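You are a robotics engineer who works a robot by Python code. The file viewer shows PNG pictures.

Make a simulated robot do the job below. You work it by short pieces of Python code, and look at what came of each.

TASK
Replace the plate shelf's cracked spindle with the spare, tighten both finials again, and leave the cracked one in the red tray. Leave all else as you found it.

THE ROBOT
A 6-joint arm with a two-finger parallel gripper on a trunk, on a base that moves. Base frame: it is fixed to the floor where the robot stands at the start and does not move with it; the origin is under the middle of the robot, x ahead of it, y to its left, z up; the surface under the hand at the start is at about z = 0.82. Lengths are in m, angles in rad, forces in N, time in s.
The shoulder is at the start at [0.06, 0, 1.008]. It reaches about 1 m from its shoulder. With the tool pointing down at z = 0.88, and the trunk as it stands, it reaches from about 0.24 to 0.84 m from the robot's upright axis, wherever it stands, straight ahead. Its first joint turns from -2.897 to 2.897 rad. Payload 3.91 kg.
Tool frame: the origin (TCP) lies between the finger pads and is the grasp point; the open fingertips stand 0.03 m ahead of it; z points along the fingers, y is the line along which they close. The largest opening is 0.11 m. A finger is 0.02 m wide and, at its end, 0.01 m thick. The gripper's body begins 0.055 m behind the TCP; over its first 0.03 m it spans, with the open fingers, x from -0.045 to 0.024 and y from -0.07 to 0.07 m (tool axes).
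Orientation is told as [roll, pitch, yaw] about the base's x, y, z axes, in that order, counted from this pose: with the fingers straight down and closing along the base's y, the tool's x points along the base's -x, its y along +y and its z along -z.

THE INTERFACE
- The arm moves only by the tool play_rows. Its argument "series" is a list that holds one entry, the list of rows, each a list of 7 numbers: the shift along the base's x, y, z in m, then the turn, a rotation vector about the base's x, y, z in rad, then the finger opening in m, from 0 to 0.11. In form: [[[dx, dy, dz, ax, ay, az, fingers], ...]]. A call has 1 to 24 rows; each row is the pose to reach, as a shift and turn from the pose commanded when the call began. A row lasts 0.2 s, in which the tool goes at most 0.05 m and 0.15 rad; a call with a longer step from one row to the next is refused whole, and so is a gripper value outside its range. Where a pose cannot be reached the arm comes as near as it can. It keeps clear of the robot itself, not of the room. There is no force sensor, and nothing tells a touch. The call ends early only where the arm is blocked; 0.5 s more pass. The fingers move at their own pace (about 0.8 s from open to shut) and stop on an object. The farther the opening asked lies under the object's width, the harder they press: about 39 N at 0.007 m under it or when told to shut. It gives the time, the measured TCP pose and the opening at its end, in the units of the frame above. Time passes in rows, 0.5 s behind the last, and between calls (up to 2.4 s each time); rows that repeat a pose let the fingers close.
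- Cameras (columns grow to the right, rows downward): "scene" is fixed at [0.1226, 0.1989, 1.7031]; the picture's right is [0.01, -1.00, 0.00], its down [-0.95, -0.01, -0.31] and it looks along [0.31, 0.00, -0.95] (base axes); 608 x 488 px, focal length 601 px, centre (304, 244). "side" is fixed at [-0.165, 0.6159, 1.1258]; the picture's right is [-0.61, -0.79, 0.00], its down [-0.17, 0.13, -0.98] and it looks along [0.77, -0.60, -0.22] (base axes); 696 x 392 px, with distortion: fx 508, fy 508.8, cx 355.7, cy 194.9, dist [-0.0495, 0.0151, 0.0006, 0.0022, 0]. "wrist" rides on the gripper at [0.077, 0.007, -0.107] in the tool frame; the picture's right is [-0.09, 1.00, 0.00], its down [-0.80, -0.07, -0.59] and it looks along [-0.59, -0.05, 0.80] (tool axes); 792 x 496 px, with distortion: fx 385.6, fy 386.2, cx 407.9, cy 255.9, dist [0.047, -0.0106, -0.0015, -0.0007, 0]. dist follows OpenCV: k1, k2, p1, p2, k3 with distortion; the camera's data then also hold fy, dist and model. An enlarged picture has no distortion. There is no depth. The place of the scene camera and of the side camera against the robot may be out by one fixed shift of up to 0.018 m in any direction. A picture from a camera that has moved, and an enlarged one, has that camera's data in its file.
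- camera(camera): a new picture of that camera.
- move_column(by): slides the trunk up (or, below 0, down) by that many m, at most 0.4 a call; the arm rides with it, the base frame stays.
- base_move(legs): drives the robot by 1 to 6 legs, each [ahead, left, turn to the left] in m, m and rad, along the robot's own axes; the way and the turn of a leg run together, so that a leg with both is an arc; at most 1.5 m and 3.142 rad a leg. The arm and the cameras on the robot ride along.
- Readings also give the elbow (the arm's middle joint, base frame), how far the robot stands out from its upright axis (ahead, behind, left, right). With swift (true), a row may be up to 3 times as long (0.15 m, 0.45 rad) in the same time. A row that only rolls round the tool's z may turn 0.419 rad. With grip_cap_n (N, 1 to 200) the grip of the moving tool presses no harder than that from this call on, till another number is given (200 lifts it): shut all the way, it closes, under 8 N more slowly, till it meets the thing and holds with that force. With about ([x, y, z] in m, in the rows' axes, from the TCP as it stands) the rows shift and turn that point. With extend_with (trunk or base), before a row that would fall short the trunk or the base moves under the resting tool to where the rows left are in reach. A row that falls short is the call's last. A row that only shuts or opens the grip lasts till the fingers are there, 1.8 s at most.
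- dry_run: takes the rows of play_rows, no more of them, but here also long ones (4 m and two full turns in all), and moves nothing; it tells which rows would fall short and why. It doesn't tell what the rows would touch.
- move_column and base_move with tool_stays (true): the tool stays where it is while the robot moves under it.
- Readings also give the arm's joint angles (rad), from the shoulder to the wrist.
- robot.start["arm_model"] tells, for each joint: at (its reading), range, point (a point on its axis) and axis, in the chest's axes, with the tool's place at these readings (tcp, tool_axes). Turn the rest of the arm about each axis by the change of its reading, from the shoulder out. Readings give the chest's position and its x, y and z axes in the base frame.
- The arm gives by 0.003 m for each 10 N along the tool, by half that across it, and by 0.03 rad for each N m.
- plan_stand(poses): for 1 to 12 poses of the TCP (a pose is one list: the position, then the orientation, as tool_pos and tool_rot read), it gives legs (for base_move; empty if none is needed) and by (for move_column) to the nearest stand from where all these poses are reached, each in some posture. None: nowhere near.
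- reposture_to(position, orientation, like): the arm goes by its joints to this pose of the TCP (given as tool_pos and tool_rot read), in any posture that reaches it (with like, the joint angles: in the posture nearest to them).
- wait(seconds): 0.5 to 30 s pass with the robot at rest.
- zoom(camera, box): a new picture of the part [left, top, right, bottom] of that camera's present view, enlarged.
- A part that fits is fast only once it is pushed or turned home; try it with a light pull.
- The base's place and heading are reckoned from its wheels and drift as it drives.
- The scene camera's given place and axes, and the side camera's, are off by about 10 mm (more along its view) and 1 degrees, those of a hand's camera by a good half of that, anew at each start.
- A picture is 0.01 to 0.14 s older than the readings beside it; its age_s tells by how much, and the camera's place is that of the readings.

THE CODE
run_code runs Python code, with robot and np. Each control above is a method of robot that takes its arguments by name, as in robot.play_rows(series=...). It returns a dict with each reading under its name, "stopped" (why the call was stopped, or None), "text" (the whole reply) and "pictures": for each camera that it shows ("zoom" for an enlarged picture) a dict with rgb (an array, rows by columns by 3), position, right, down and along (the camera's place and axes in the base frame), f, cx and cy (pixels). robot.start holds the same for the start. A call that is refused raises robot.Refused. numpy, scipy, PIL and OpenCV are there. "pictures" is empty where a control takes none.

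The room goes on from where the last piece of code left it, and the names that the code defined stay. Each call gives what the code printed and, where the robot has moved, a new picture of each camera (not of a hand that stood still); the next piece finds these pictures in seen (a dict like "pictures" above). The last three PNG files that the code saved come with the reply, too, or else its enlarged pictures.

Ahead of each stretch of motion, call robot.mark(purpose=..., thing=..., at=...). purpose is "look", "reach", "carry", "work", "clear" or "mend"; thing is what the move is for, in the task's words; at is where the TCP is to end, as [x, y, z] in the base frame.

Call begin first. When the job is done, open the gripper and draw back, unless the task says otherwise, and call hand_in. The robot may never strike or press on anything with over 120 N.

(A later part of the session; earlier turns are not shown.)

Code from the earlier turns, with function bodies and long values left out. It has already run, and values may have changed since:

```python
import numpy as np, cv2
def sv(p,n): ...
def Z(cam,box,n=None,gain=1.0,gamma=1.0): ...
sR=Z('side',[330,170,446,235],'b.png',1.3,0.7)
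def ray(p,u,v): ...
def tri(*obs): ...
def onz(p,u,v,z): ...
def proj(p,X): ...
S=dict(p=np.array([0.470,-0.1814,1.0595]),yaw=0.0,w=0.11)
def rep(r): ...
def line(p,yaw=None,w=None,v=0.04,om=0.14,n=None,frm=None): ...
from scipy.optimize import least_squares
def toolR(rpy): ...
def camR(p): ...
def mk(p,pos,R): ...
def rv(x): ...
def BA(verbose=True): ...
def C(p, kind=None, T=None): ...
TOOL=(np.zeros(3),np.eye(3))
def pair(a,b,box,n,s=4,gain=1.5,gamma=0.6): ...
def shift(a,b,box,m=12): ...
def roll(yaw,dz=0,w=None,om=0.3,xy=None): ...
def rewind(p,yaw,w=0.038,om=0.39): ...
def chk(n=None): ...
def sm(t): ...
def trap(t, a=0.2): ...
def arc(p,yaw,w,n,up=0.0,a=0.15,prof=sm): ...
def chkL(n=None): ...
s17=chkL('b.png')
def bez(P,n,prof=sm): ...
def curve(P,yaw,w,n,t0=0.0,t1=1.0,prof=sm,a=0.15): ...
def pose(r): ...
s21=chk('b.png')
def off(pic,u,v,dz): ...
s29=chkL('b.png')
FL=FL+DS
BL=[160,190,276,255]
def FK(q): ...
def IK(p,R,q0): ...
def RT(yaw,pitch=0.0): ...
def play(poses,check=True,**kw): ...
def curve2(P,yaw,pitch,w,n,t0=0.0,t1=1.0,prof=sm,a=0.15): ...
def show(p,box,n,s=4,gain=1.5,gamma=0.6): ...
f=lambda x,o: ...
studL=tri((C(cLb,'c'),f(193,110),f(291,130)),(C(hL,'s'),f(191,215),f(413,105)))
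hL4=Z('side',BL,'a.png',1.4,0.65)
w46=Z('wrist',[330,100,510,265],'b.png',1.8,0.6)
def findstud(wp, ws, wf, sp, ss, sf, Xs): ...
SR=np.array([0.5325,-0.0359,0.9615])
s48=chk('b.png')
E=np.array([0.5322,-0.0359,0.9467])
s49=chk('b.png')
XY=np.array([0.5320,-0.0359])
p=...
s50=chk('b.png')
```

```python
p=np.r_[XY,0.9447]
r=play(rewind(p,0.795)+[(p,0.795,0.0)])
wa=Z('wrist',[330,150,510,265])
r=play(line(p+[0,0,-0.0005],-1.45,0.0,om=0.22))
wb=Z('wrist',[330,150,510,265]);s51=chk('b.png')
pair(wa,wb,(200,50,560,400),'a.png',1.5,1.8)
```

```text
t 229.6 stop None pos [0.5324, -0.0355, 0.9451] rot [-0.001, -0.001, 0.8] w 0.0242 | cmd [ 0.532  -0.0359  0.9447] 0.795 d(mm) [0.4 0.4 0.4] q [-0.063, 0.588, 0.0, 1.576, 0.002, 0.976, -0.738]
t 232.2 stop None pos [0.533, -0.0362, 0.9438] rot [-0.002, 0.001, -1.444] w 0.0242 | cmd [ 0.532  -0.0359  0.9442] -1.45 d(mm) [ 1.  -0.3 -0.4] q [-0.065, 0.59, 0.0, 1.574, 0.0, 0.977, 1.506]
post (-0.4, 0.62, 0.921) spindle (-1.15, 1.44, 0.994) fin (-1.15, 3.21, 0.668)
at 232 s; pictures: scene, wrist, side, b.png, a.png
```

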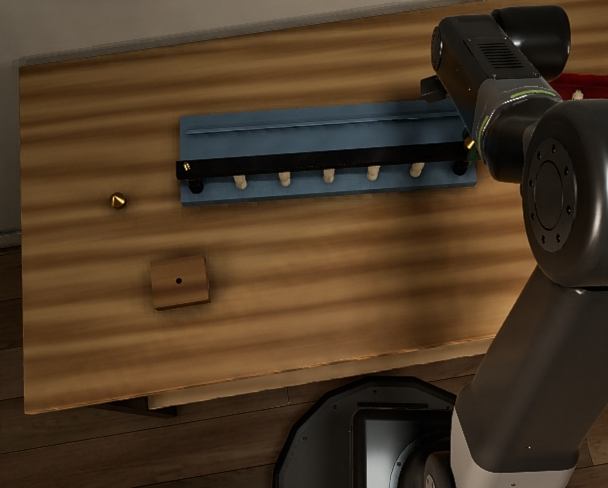

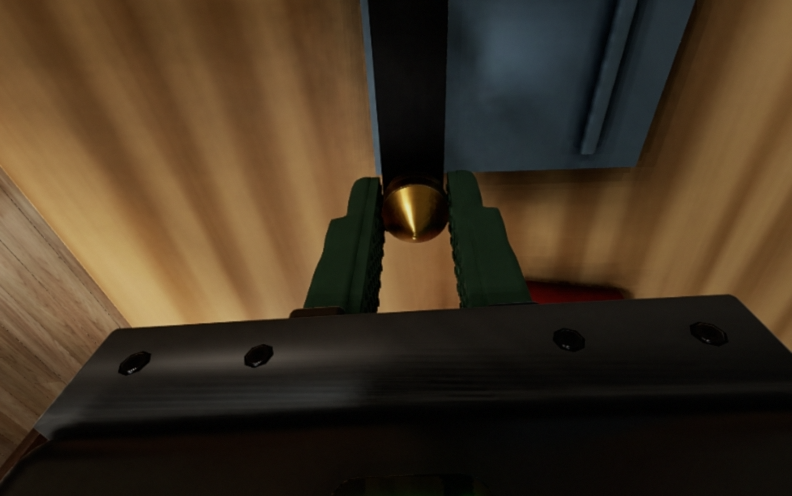

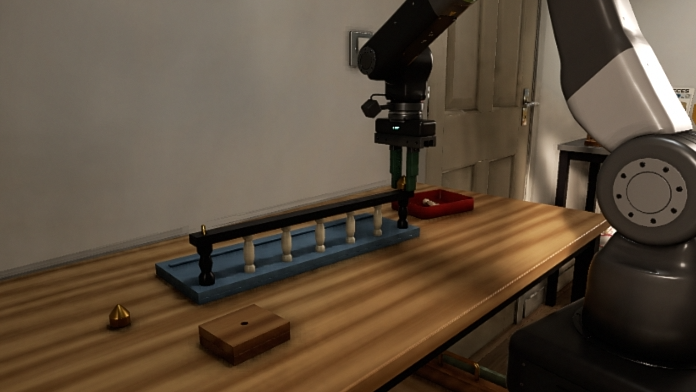

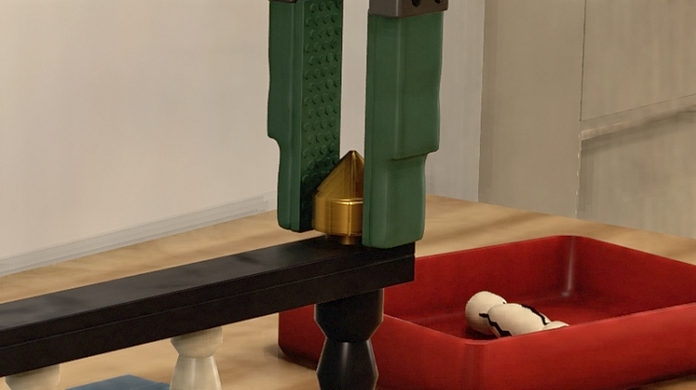

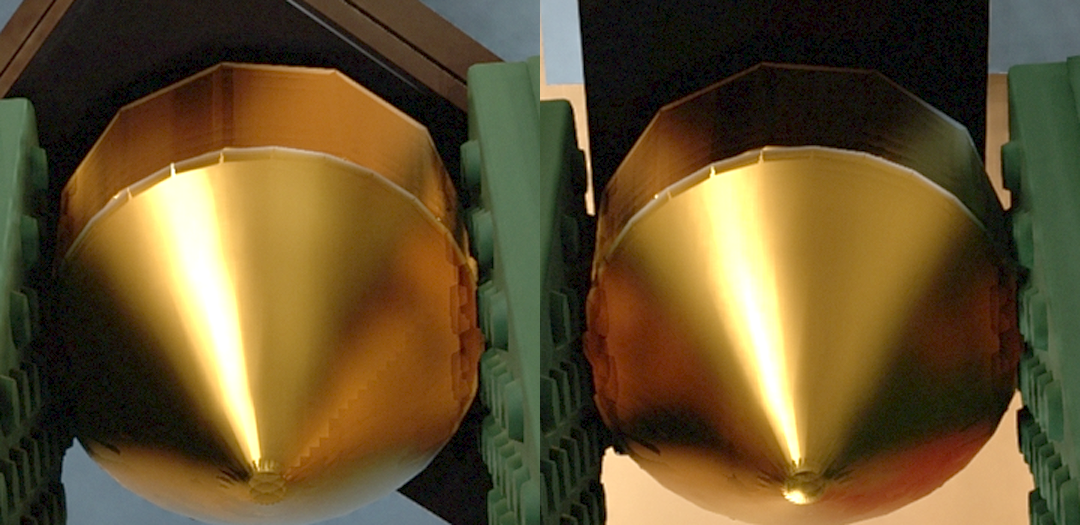

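```python
r=play(line(S['p'],S['yaw']-0.38,0.0,om=0.13))
wc=Z('wrist',[330,150,510,265]);s52=chk('b.png')
pair(wb,wc,(200,50,560,400),'a.png',1.5,2.5)
pair(s51,s52,(295,135,425,280),'c.png',4,2.0,0.6)
```

```text
t 233.4 stop None pos [0.5332, -0.0362, 0.9435] rot [0.001, 0.002, -1.824] w 0.0233 | cmd [ 0.532  -0.0359  0.9442] -1.83 d(mm) [ 1.2 -0.3 -0.7] q [-0.065, 0.59, 0.0, 1.576, 0.002, 0.976, 1.888]
post (-0.41, 0.63, 0.926) spindle (-1.15, 1.45, 0.994) fin (25.07, -10.21, 0.467)
at 233 s; pictures: scene, wrist, side, b.png, a.png, c.png
```

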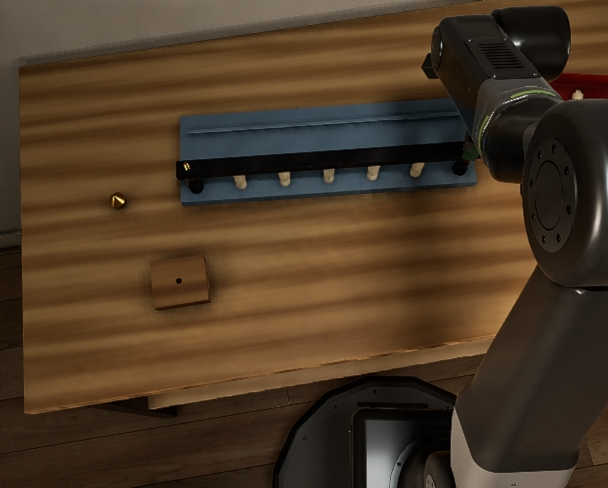

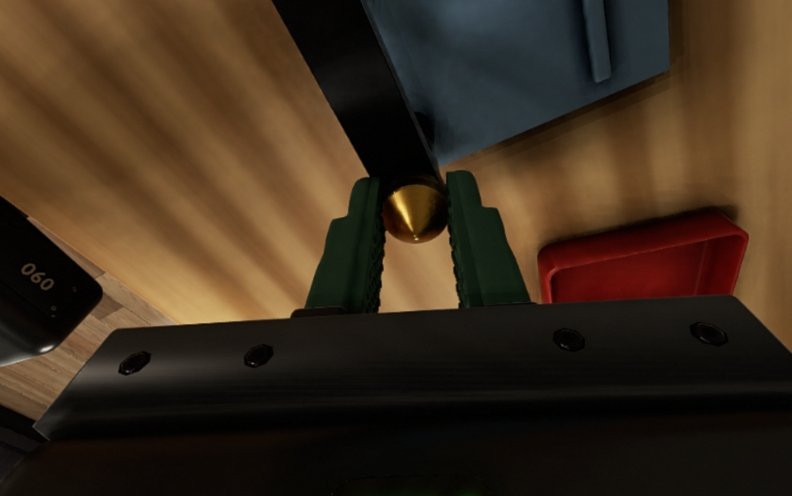

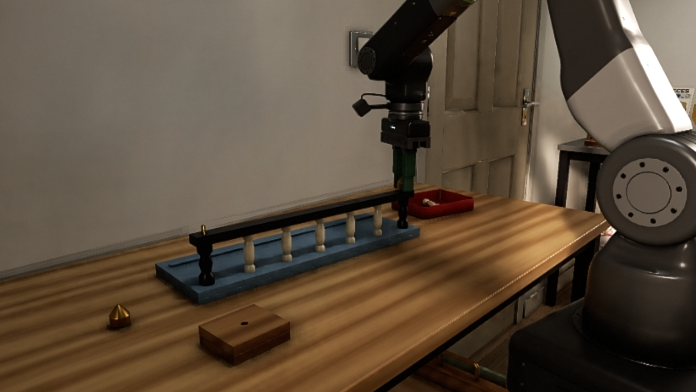

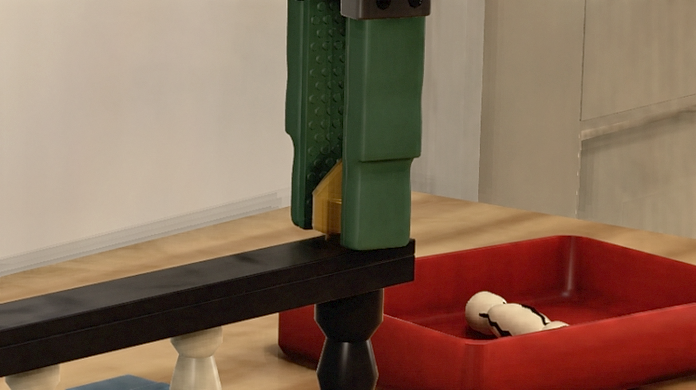

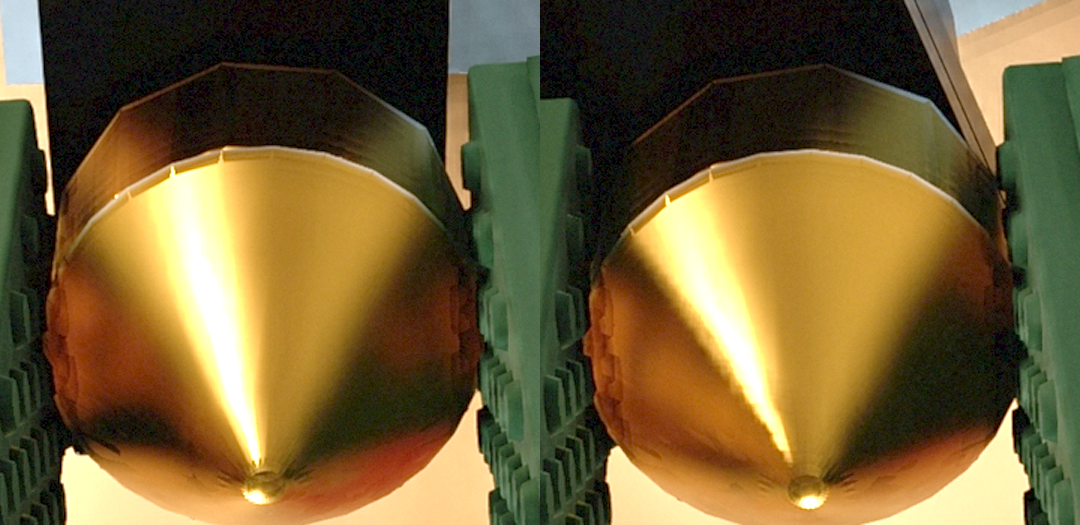

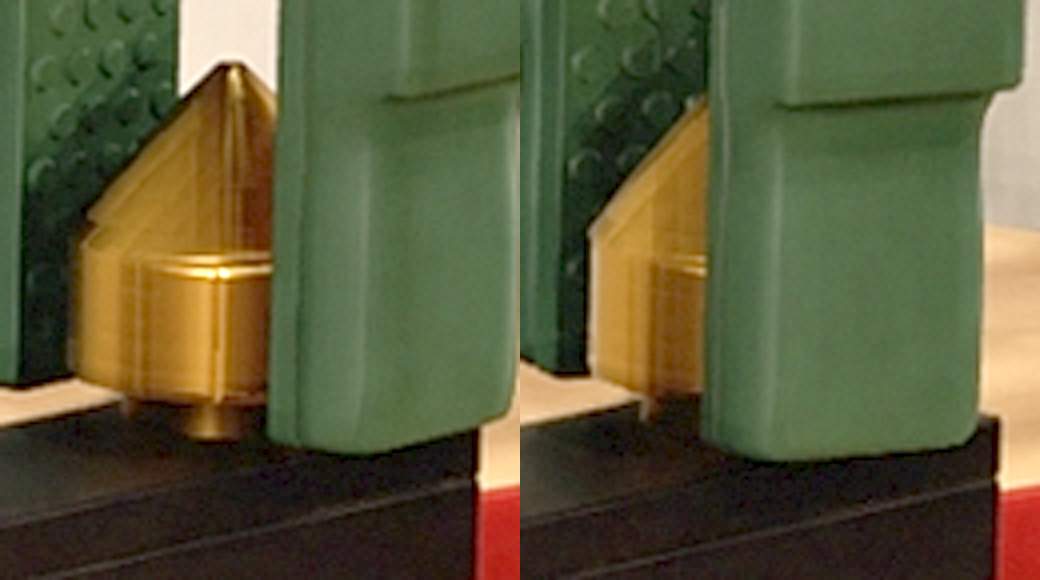

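```python
r=play(line(S['p'],S['yaw']-0.70,0.0,om=0.14))
wd=Z('wrist',[330,150,510,265]);s53=chk('b.png')
pair(wc,wd,(200,50,560,400),'a.png',1.5,2.5)
```

```text
t 234.9 stop None pos [0.5323, -0.0354, 0.9438] rot [-0.001, 0.0, -2.528] w 0.0241 | cmd [ 0.532  -0.0359  0.9442] -2.53 d(mm) [ 0.3  0.5 -0.4] q [-0.063, 0.59, 0.0, 1.576, 0.002, 0.976, 2.588]
post (-0.44, 0.57, 0.938) spindle (-1.13, 1.46, 0.994) fin (-28.59, -6.59, 0.514)
at 235 s; pictures: scene, wrist, side, b.png, a.png
```

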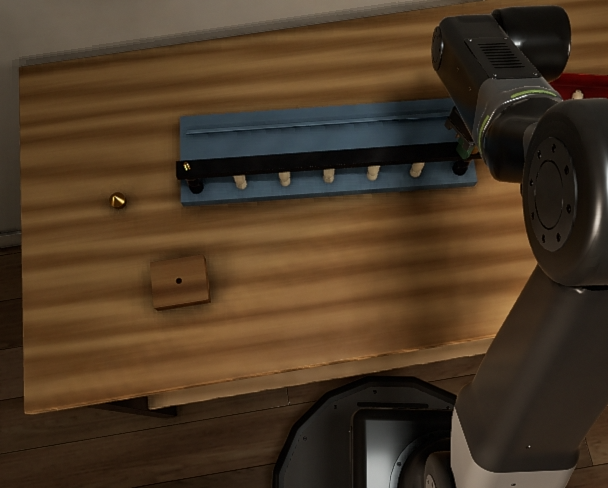

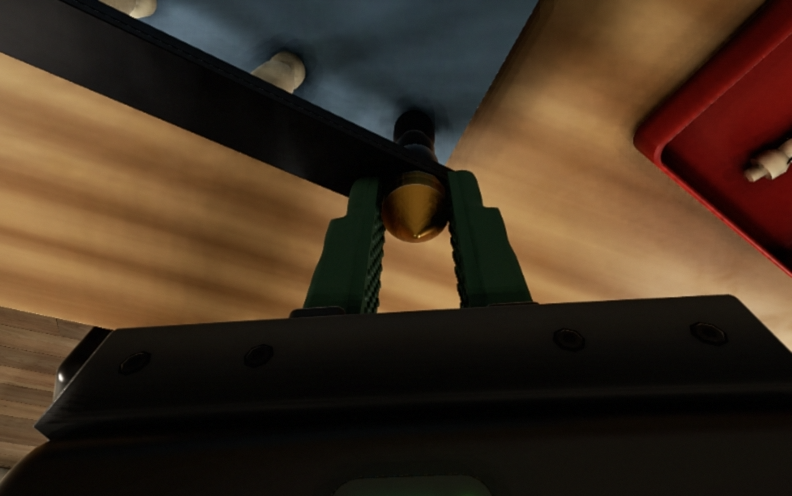

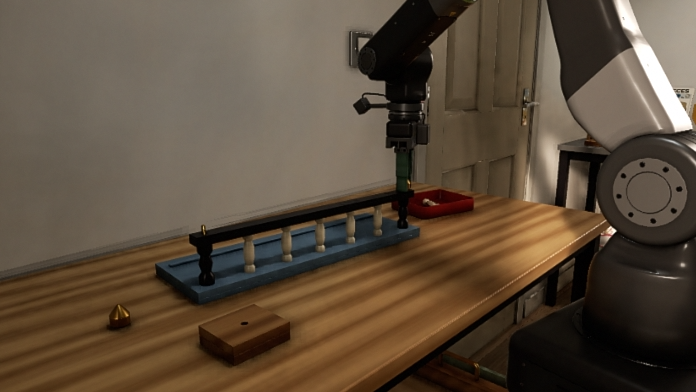

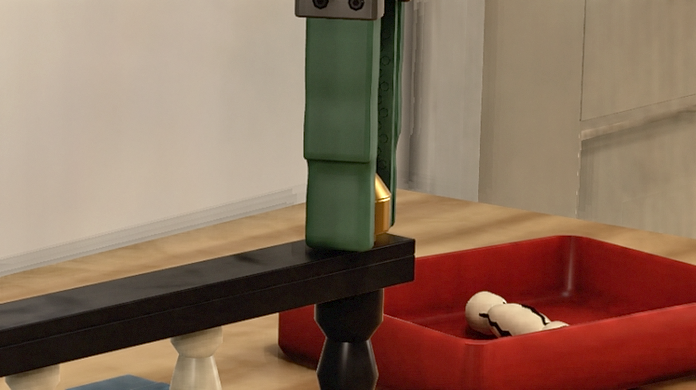

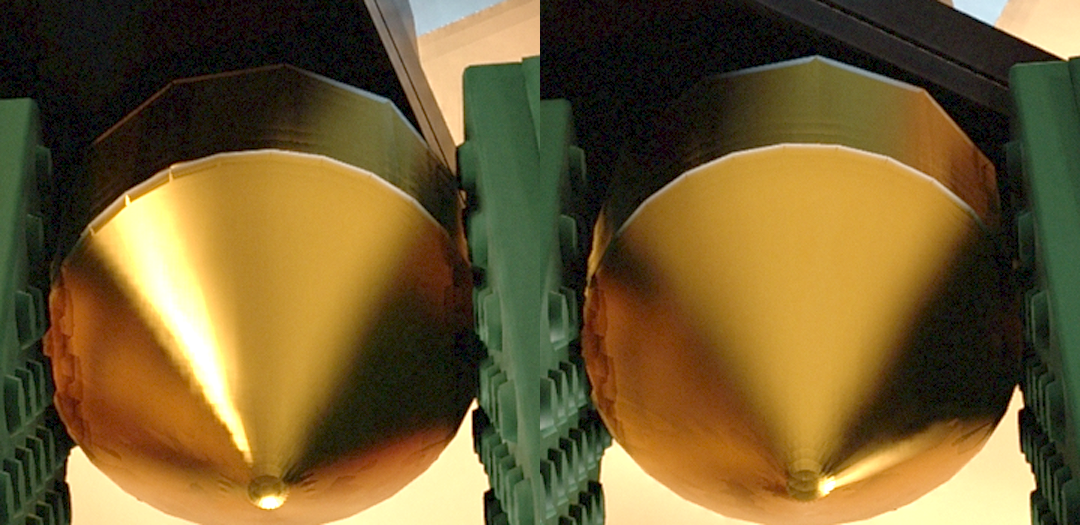

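```python
r=play(line(S['p'],S['yaw']-0.26,0.0,om=0.13))
we=Z('wrist',[330,150,510,265]);s54=chk('b.png')
pair(wd,we,(200,50,560,400),'a.png',1.5,2.5)
```

```text
t 235.8 stop None pos [0.5318, -0.0356, 0.9439] rot [-0.002, 0.001, -2.786] w 0.0231 | cmd [ 0.532  -0.0359  0.9442] -2.79 d(mm) [-0.2  0.3 -0.3] q [-0.063, 0.59, 0.0, 1.576, 0.002, 0.976, 2.847]
post (-0.44, 0.58, 0.939) spindle (-1.14, 1.46, 0.994) fin (np.int64(-40), np.int64(-7), np.float32(0.5186937))
at 236 s; pictures: scene, wrist, side, b.png, a.png
```

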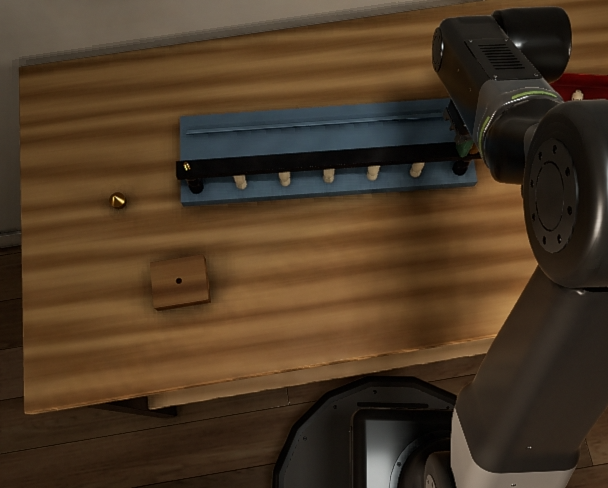

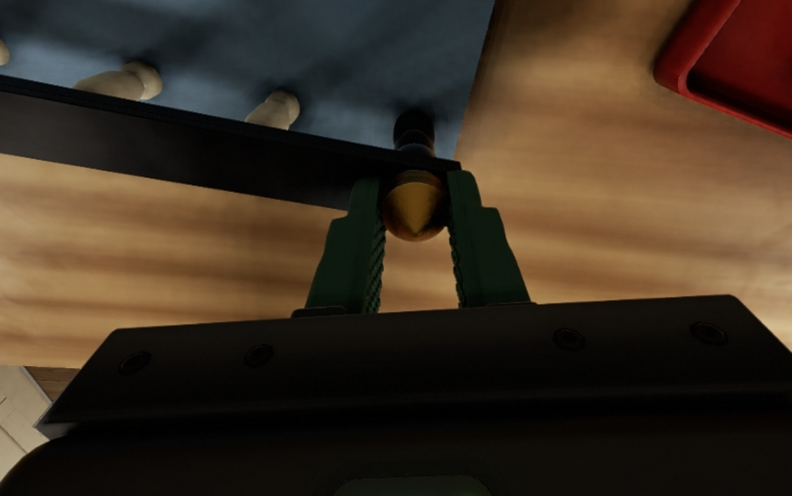

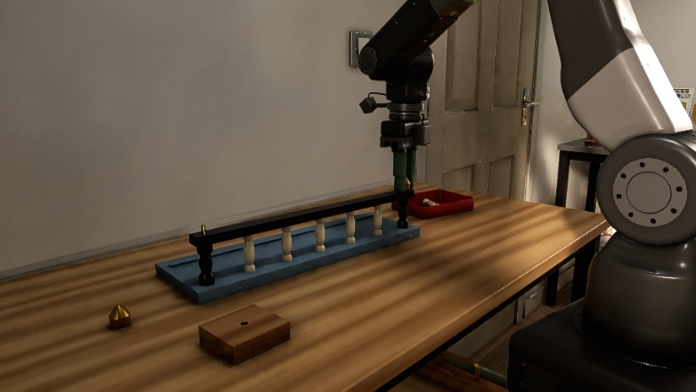

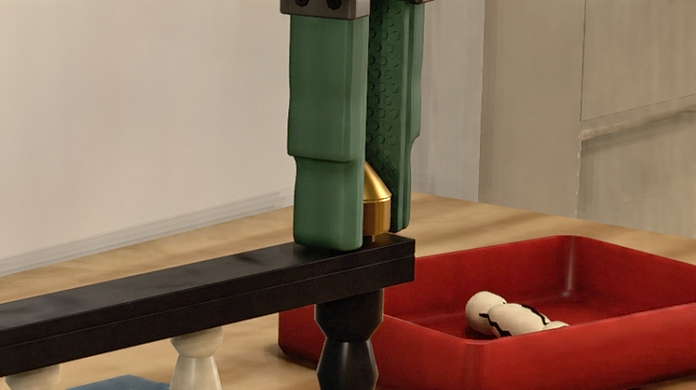

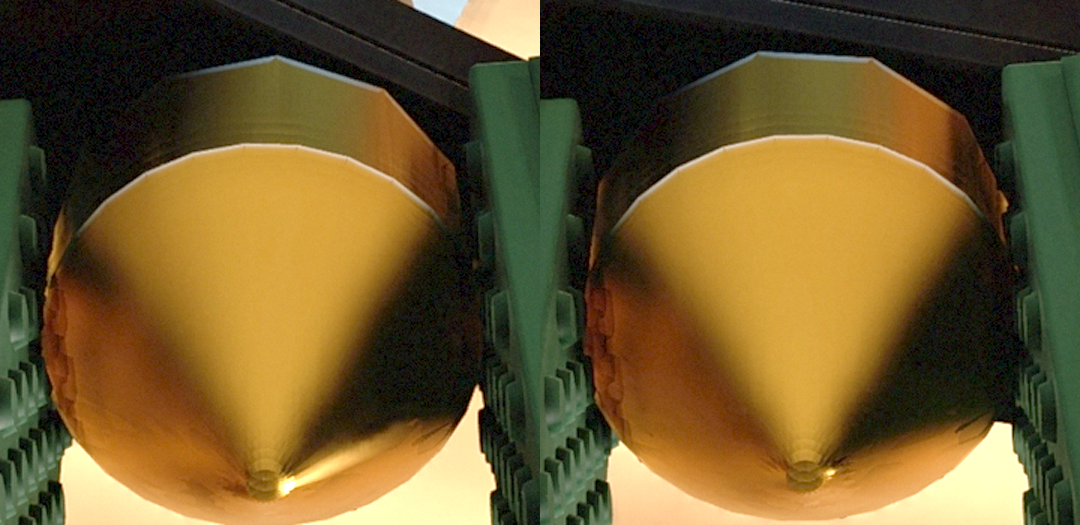

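```python
robot.mark(purpose='clear',thing='right finial',at=[0.532,-0.036,0.98])
p=S['p'].copy();y=S['yaw']
r=play([(p,y,0.042),(p+[0,0,0.006],y+0.1,0.042),(p+[0,0,0.018],y+0.24,0.042),(p+[0,0,0.034],y+0.38,0.042)])
robot.mark(purpose='reach',thing='left finial',at=[0.473,0.496,0.8515])
p=S['p'].copy()
rows=curve([p+[0,0.0,0.04],[0.5,0.15,1.03],[0.475,0.47,1.05],[FL[0],FL[1],1.04],[FL[0],FL[1],0.99],[FL[0],FL[1],0.885]],0.7,0.042,24,prof=lambda t:0.1*t+0.9*trap(t,0.28),a=0.08)
q=r['joint angles']
for x in rows:
    q=IK(x[0],RT(x[1]),q);print(x[0].round(3),round(q[6],2),end=' ')
r=play(rows)
w55=Z('wrist',[330,110,510,225],'a.png',1.8,0.6)
print(proj(C(w55,'w',TOOL),[0,0,0.885-0.8483]))
sR55=Z('side',[330,170,446,235]);pair(sR,sR55,(385,15,525,185),'b.png',4,2.0,0.6)
print('post',shift(sR,sR55,(395,200,480,355)),'fin',shift(sR,sR55,(398,22,488,112)))
```

```text
t 237.4 stop None pos [0.5318, -0.0365, 0.9792] rot [0.002, 0.003, -2.403] w 0.0423 | cmd [ 0.532  -0.0359  0.9782] -2.41 d(mm) [-0.2 -0.6  1. ] q [-0.061, 0.538, 0.0, 1.539, 0.0, 1.059, 2.464]
[ 0.532 -0.035  0.983] 2.44 [ 0.531 -0.027  0.99 ] 2.34 [ 0.529 -0.014  0.997] 2.23 [0.526 0.005 1.003] 2.13 [0.522 0.03  1.008] 2.05 [0.519 0.06  1.013] 1.97 [0.514 0.095 1.018] 1.91 [0.51  0.131 1.022] 1.84 [0.506 0.167 1.025] 1.77 [0.502 0.203 1.028] 1.7 [0.498 0.24  1.03 ] 1.63 [0.494 0.276 1.031] 1.55 [0.49  0.312 1.031] 1.47 [0.486 0.349 1.031] 1.38 [0.483 0.385 1.028] 1.29 [0.479 0.421 1.023] 1.19 [0.476 0.456 1.012] 1.09 [0.474 0.483 0.99 ] 0.97 [0.473 0.493 0.961] 0.84 [0.473 0.495 0.936] 0.71 [0.473 0.496 0.916] 0.56 [0.473 0.496 0.901] 0.42 [0.473 0.496 0.89 ] 0.31 [0.473 0.496 0.885] 0.28 t 242.7 stop None pos [0.4744, 0.4971, 0.8846] rot [0.001, 0.005, 0.705] w 0.0423 | cmd [0.473  0.4959 0.885 ] 0.7 d(mm) [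 1.4  1.2 -0.4] q [-0.976, 0.997, 0.0, 0.993, 0.003, 1.154, 0.269]
[373.82405719 342.43198751]
post (-0.46, 0.64, 0.957) fin (-0.56, 0.65, 0.99)
at 243 s; pictures: scene, wrist, side, a.png, b.png
```

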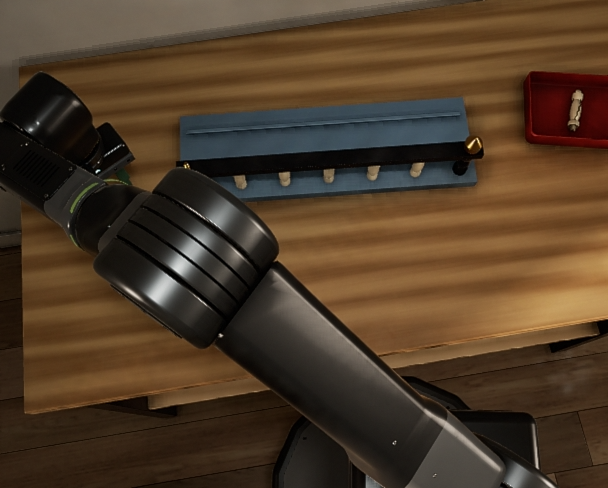

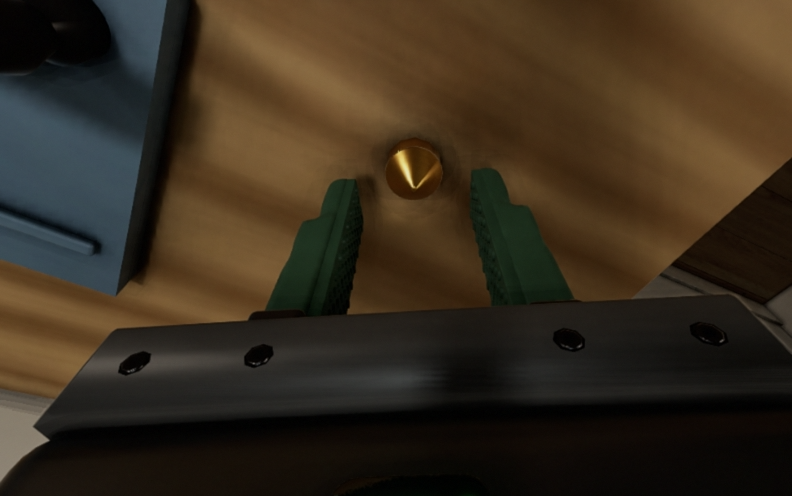

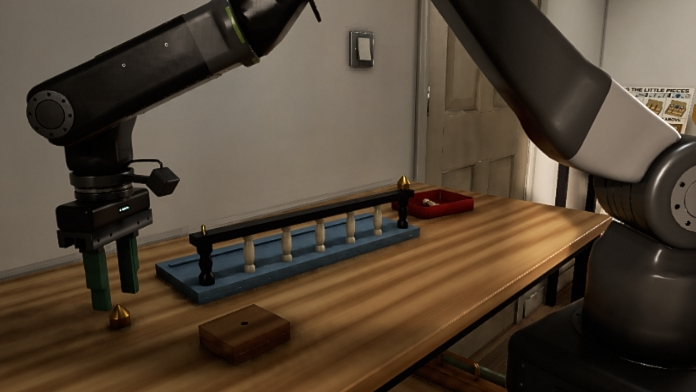

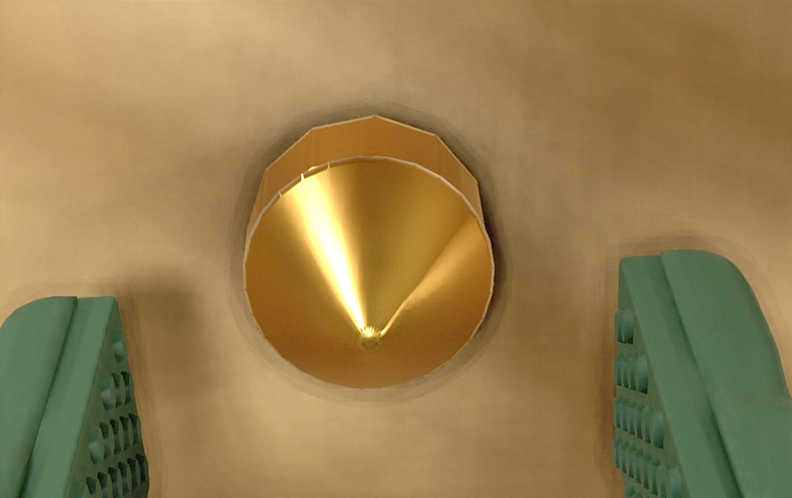

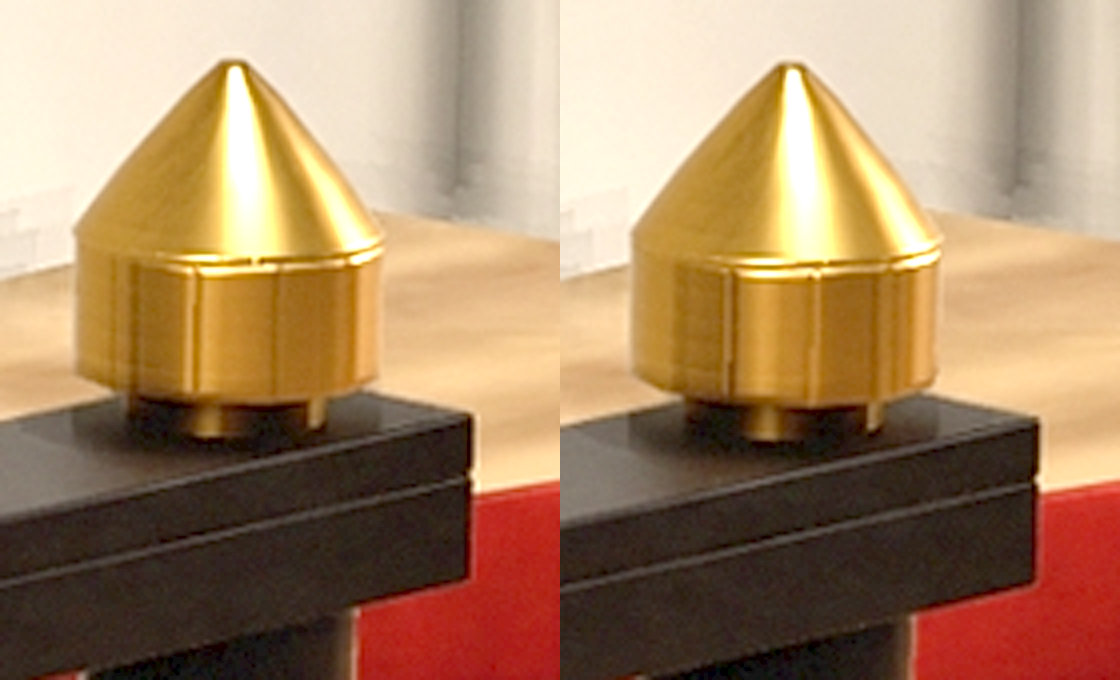

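```python
o=off(w55,370,338,0.885-0.8483);print(o)
sLn=Z('side',BL);print('stud shift',shift(hL4,sLn,(240,195,290,262)))
T=np.array([FL[0]+o[0],FL[1]+o[1],0.8515])
r=play([(T+[0,0,h],0.7,0.038) for h in (0.023,0.009,0.002,0)]+[(T,0.7,0.0)])
w56=Z('wrist',[330,150,510,265],'a.png',1.8,0.6)
robot.mark(purpose='carry',thing='left finial',at=[0.4935,0.3725,0.948])
SL=np.array([0.4932,0.3722,0.989]);p=S['p'].copy();YL=2.4
rows=curve([p+[0,0,0.11],p+[0,0,0.15],[SL[0]-0.005,SL[1]+0.03,1.015],[SL[0],SL[1],1.02],SL],YL,0.0,16,t0=0.12,t1=1.0,prof=lambda t:trap(t,0.25),a=0.12)
for x in rows: print(x[0].round(3),round(x[1],2),end=' ')
r=play(rows)
w57=Z('wrist',[330,100,510,265],'b.png',1.8,0.6)
s57=Z('side',[150,172,266,237],'c.png',1.3,0.7)
```

```text
[-0.0002 -0.0006 -0.0367]
stud shift (-2.86, 0.25, 0.992)
t 244.5 stop None pos [0.472, 0.4975, 0.8507] rot [0.001, 0.005, 0.707] w 0.0239 | cmd [0.4728 0.4953 0.8515] 0.7 d(mm) [-0.8  2.2 -0.8] q [-0.977, 1.038, 0.0, 1.014, 0.003, 1.091, 0.269]
[0.473 0.495 0.854] 0.7 [0.473 0.495 0.862] 0.7 [0.473 0.495 0.875] 0.75 [0.473 0.495 0.893] 0.87 [0.473 0.493 0.914] 1.01 [0.474 0.49  0.935] 1.14 [0.475 0.484 0.955] 1.28 [0.476 0.474 0.973] 1.42 [0.479 0.459 0.987] 1.56 [0.482 0.441 0.998] 1.69 [0.485 0.422 1.005] 1.83 [0.488 0.402 1.009] 1.97 [0.491 0.384 1.007] 2.1 [0.493 0.374 0.999] 2.24 [0.493 0.372 0.992] 2.36 [0.493 0.372 0.989] 2.4 t 248.1 stop None pos [0.4927, 0.373, 0.9899] rot [0.005, 0.003, 2.401] w 0.0238 | cmd [0.4932 0.3722 0.989 ] 2.4 d(mm) [-0.5  0.8  0.9] q [-0.826, 0.717, 0.0, 1.201, 0.0, 1.225, -1.574]
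at 248 s; pictures: scene, wrist, side, a.png, b.png, c.png
```

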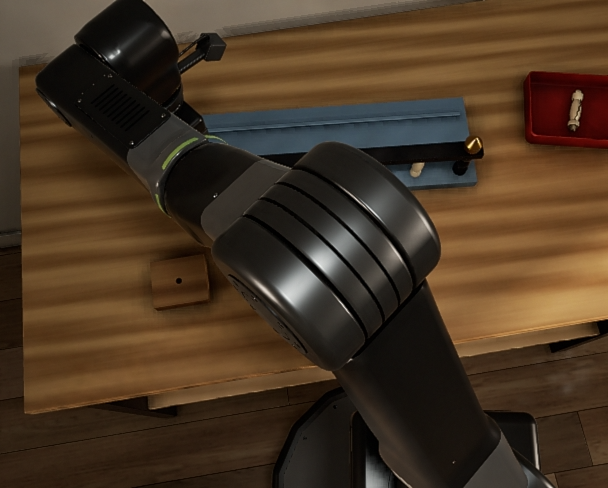

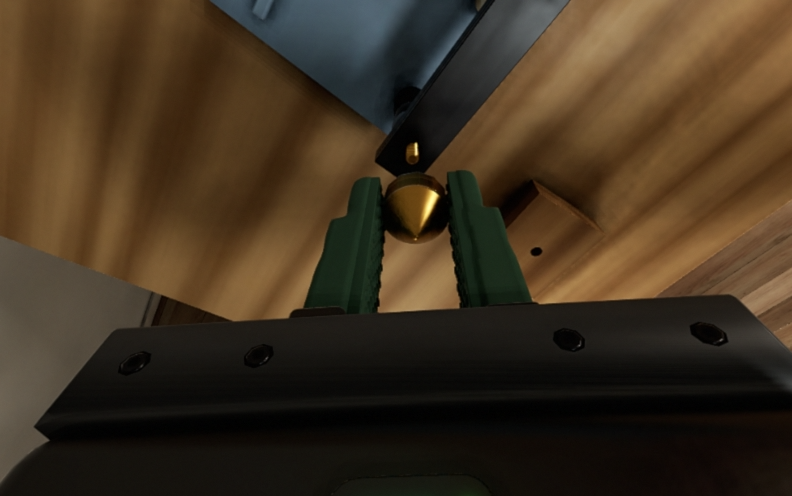

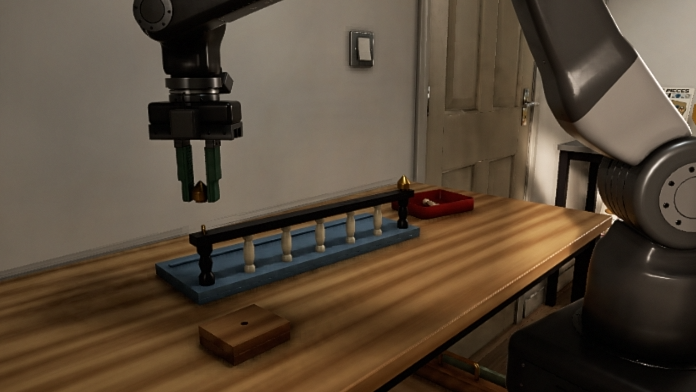

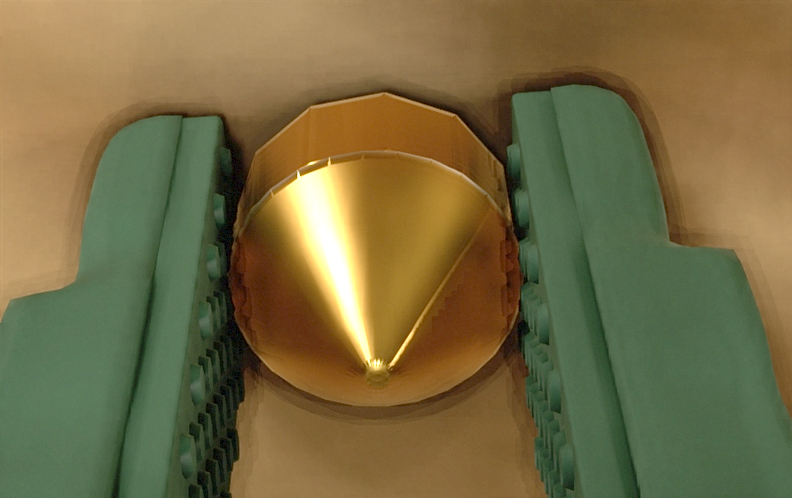

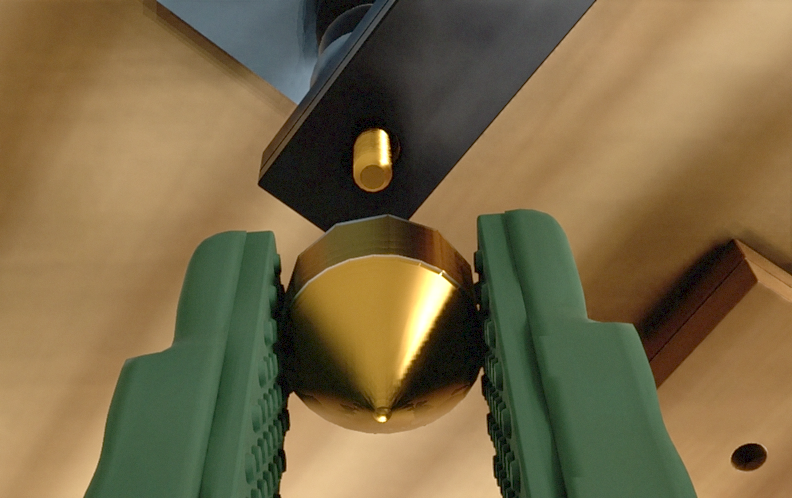

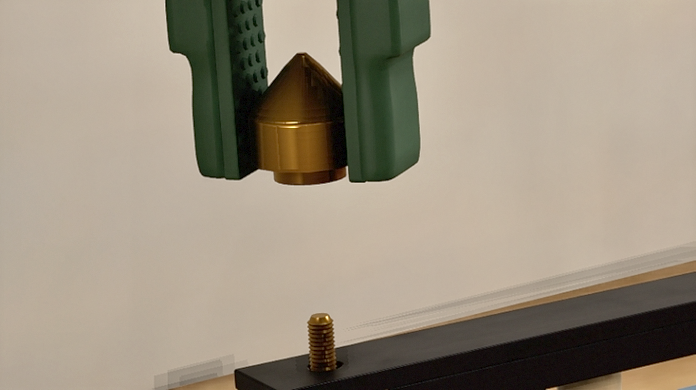

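```python
ds_,lat,n_,dz=findstud(w57,(373,177),(381,413),s57,(320,317),(302,57),studL[0])
# the same from the band's lower corners
ct=C(w57,'w',TOOL)
for zf in (0.0026,0.0036):
    zb=zf+0.0255
    pts=np.array([onz(ct,u,v,zb)[:2] for u,v in ((337,224),(386,215),(435,229))])
    s=least_squares(lambda c:np.linalg.norm(pts-c,axis=1)-0.012,[0,0]);st=onz(ct,373,177,zf+dz)
    print(zf,'band centre',s.x.round(4),'tip',onz(ct,381,413,zf),'stud',st,'move',(RT(S['yaw'])@np.r_[st[:2]-s.x,0]).round(4))
ct=C(w46,'w',TOOL);pts=np.array([onz(ct,u,v,0.0291)[:2] for u,v in ((313,231),(359,210),(413,210))]);print('ref band',least_squares(lambda c:np.linalg.norm(pts-c,axis=1)-0.012,[0,0]).x.round(4),'ref tip',onz(ct,380,404,0.0036))
```

```text
dz tip-tip 0.0612 side lateral -0.0002 along n [0.35 0.94 0.  ] | hand [ 0.0015 -0.001  -0.0612] hand lateral -0.0004 finial in hand [-0.0008 -0.0004  0.0036]
0.0026 band centre [-0.0003 -0.0001] tip [-0.0002 -0.0003  0.0026] stud [ 0.0014 -0.0007  0.0638] move [ 0.0016 -0.0007  0.    ]
0.0036 band centre [-0.0007 -0.0002] tip [-0.0008 -0.0004  0.0036] stud [ 0.001  -0.0007  0.0648] move [ 0.0017 -0.0008  0.    ]
ref band [0.0004 0.    ] ref tip [ 0.0004 -0.0004  0.0036]
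at 248 s; pictures: none, as the robot has not moved
```

```python
SL=np.array([0.4947,0.3715,0.9598])
r=play([(SL+[0,0,h],YL,0.0) for h in (0.021,0.009,0.002,0)])
s58=Z('side',[150,190,266,255]);pair(s29,s58,(260,55,390,275),'a.png',3.5,2.0,0.6)
w58=Z('wrist',[330,150,510,265],'b.png',1.8,0.6)
```

```text
t 249.4 stop None pos [0.4945, 0.3724, 0.9599] rot [0.005, 0.002, 2.399] w 0.0238 | cmd [0.4947 0.3715 0.9598] 2.4 d(mm) [-0.2  0.9  0.1] q [-0.822, 0.754, 0.0, 1.23, 0.0, 1.161, -1.576]
at 249 s; pictures: scene, wrist, side, a.png, b.png
```

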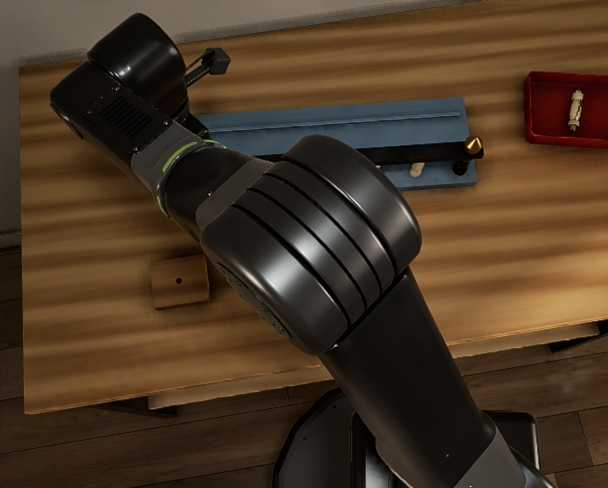

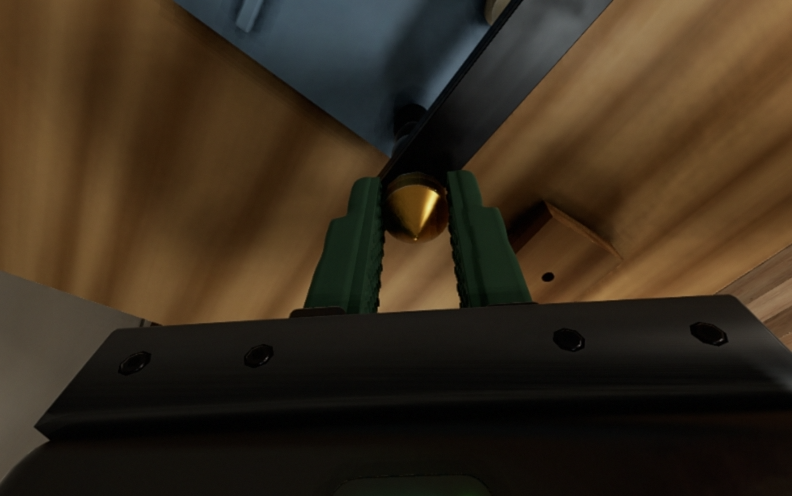

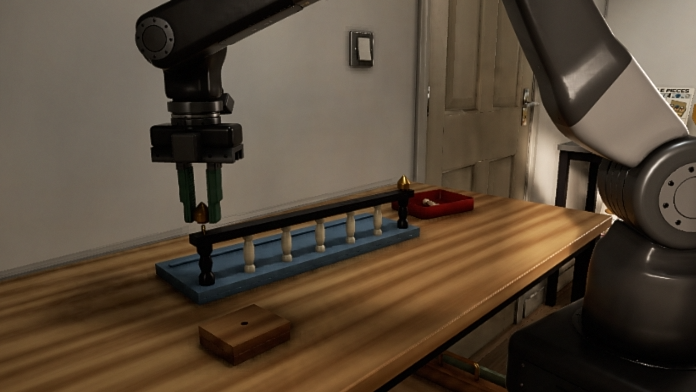

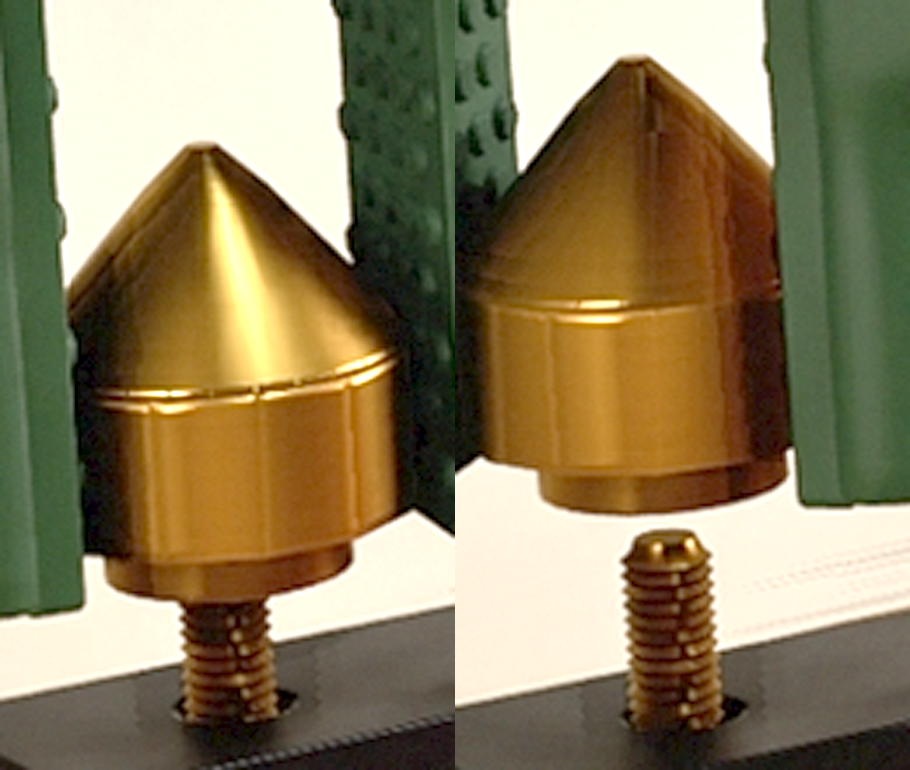

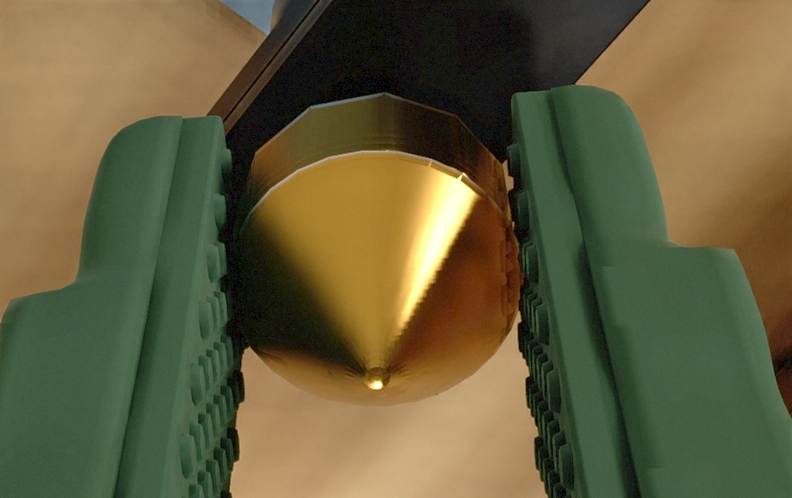

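```python
r=play([(np.r_[SL[:2],z],YL,0.0) for z in (0.9575,0.9552,0.953,0.9505,0.948,0.9469)])
s59=chkL('b.png');pair(s17,s59,(260,95,390,295),'a.png',3.5,2.0,0.6)
w59=Z('wrist',[330,150,510,265],'c.png',1.8,0.6)
```

```text
t 250.7 stop None pos [0.4959, 0.3734, 0.9486] rot [0.003, 0.002, 2.401] w 0.0238 | cmd [0.4947 0.3715 0.9469] 2.4 d(mm) [1.2 1.9 1.7] q [-0.822, 0.768, 0.0, 1.241, 0.0, 1.133, -1.578]
post (-3.51, -1.37, 0.995) spindle (-2.34, -0.12, 0.996)
at 251 s; pictures: scene, wrist, side, b.png, a.png, c.png
```

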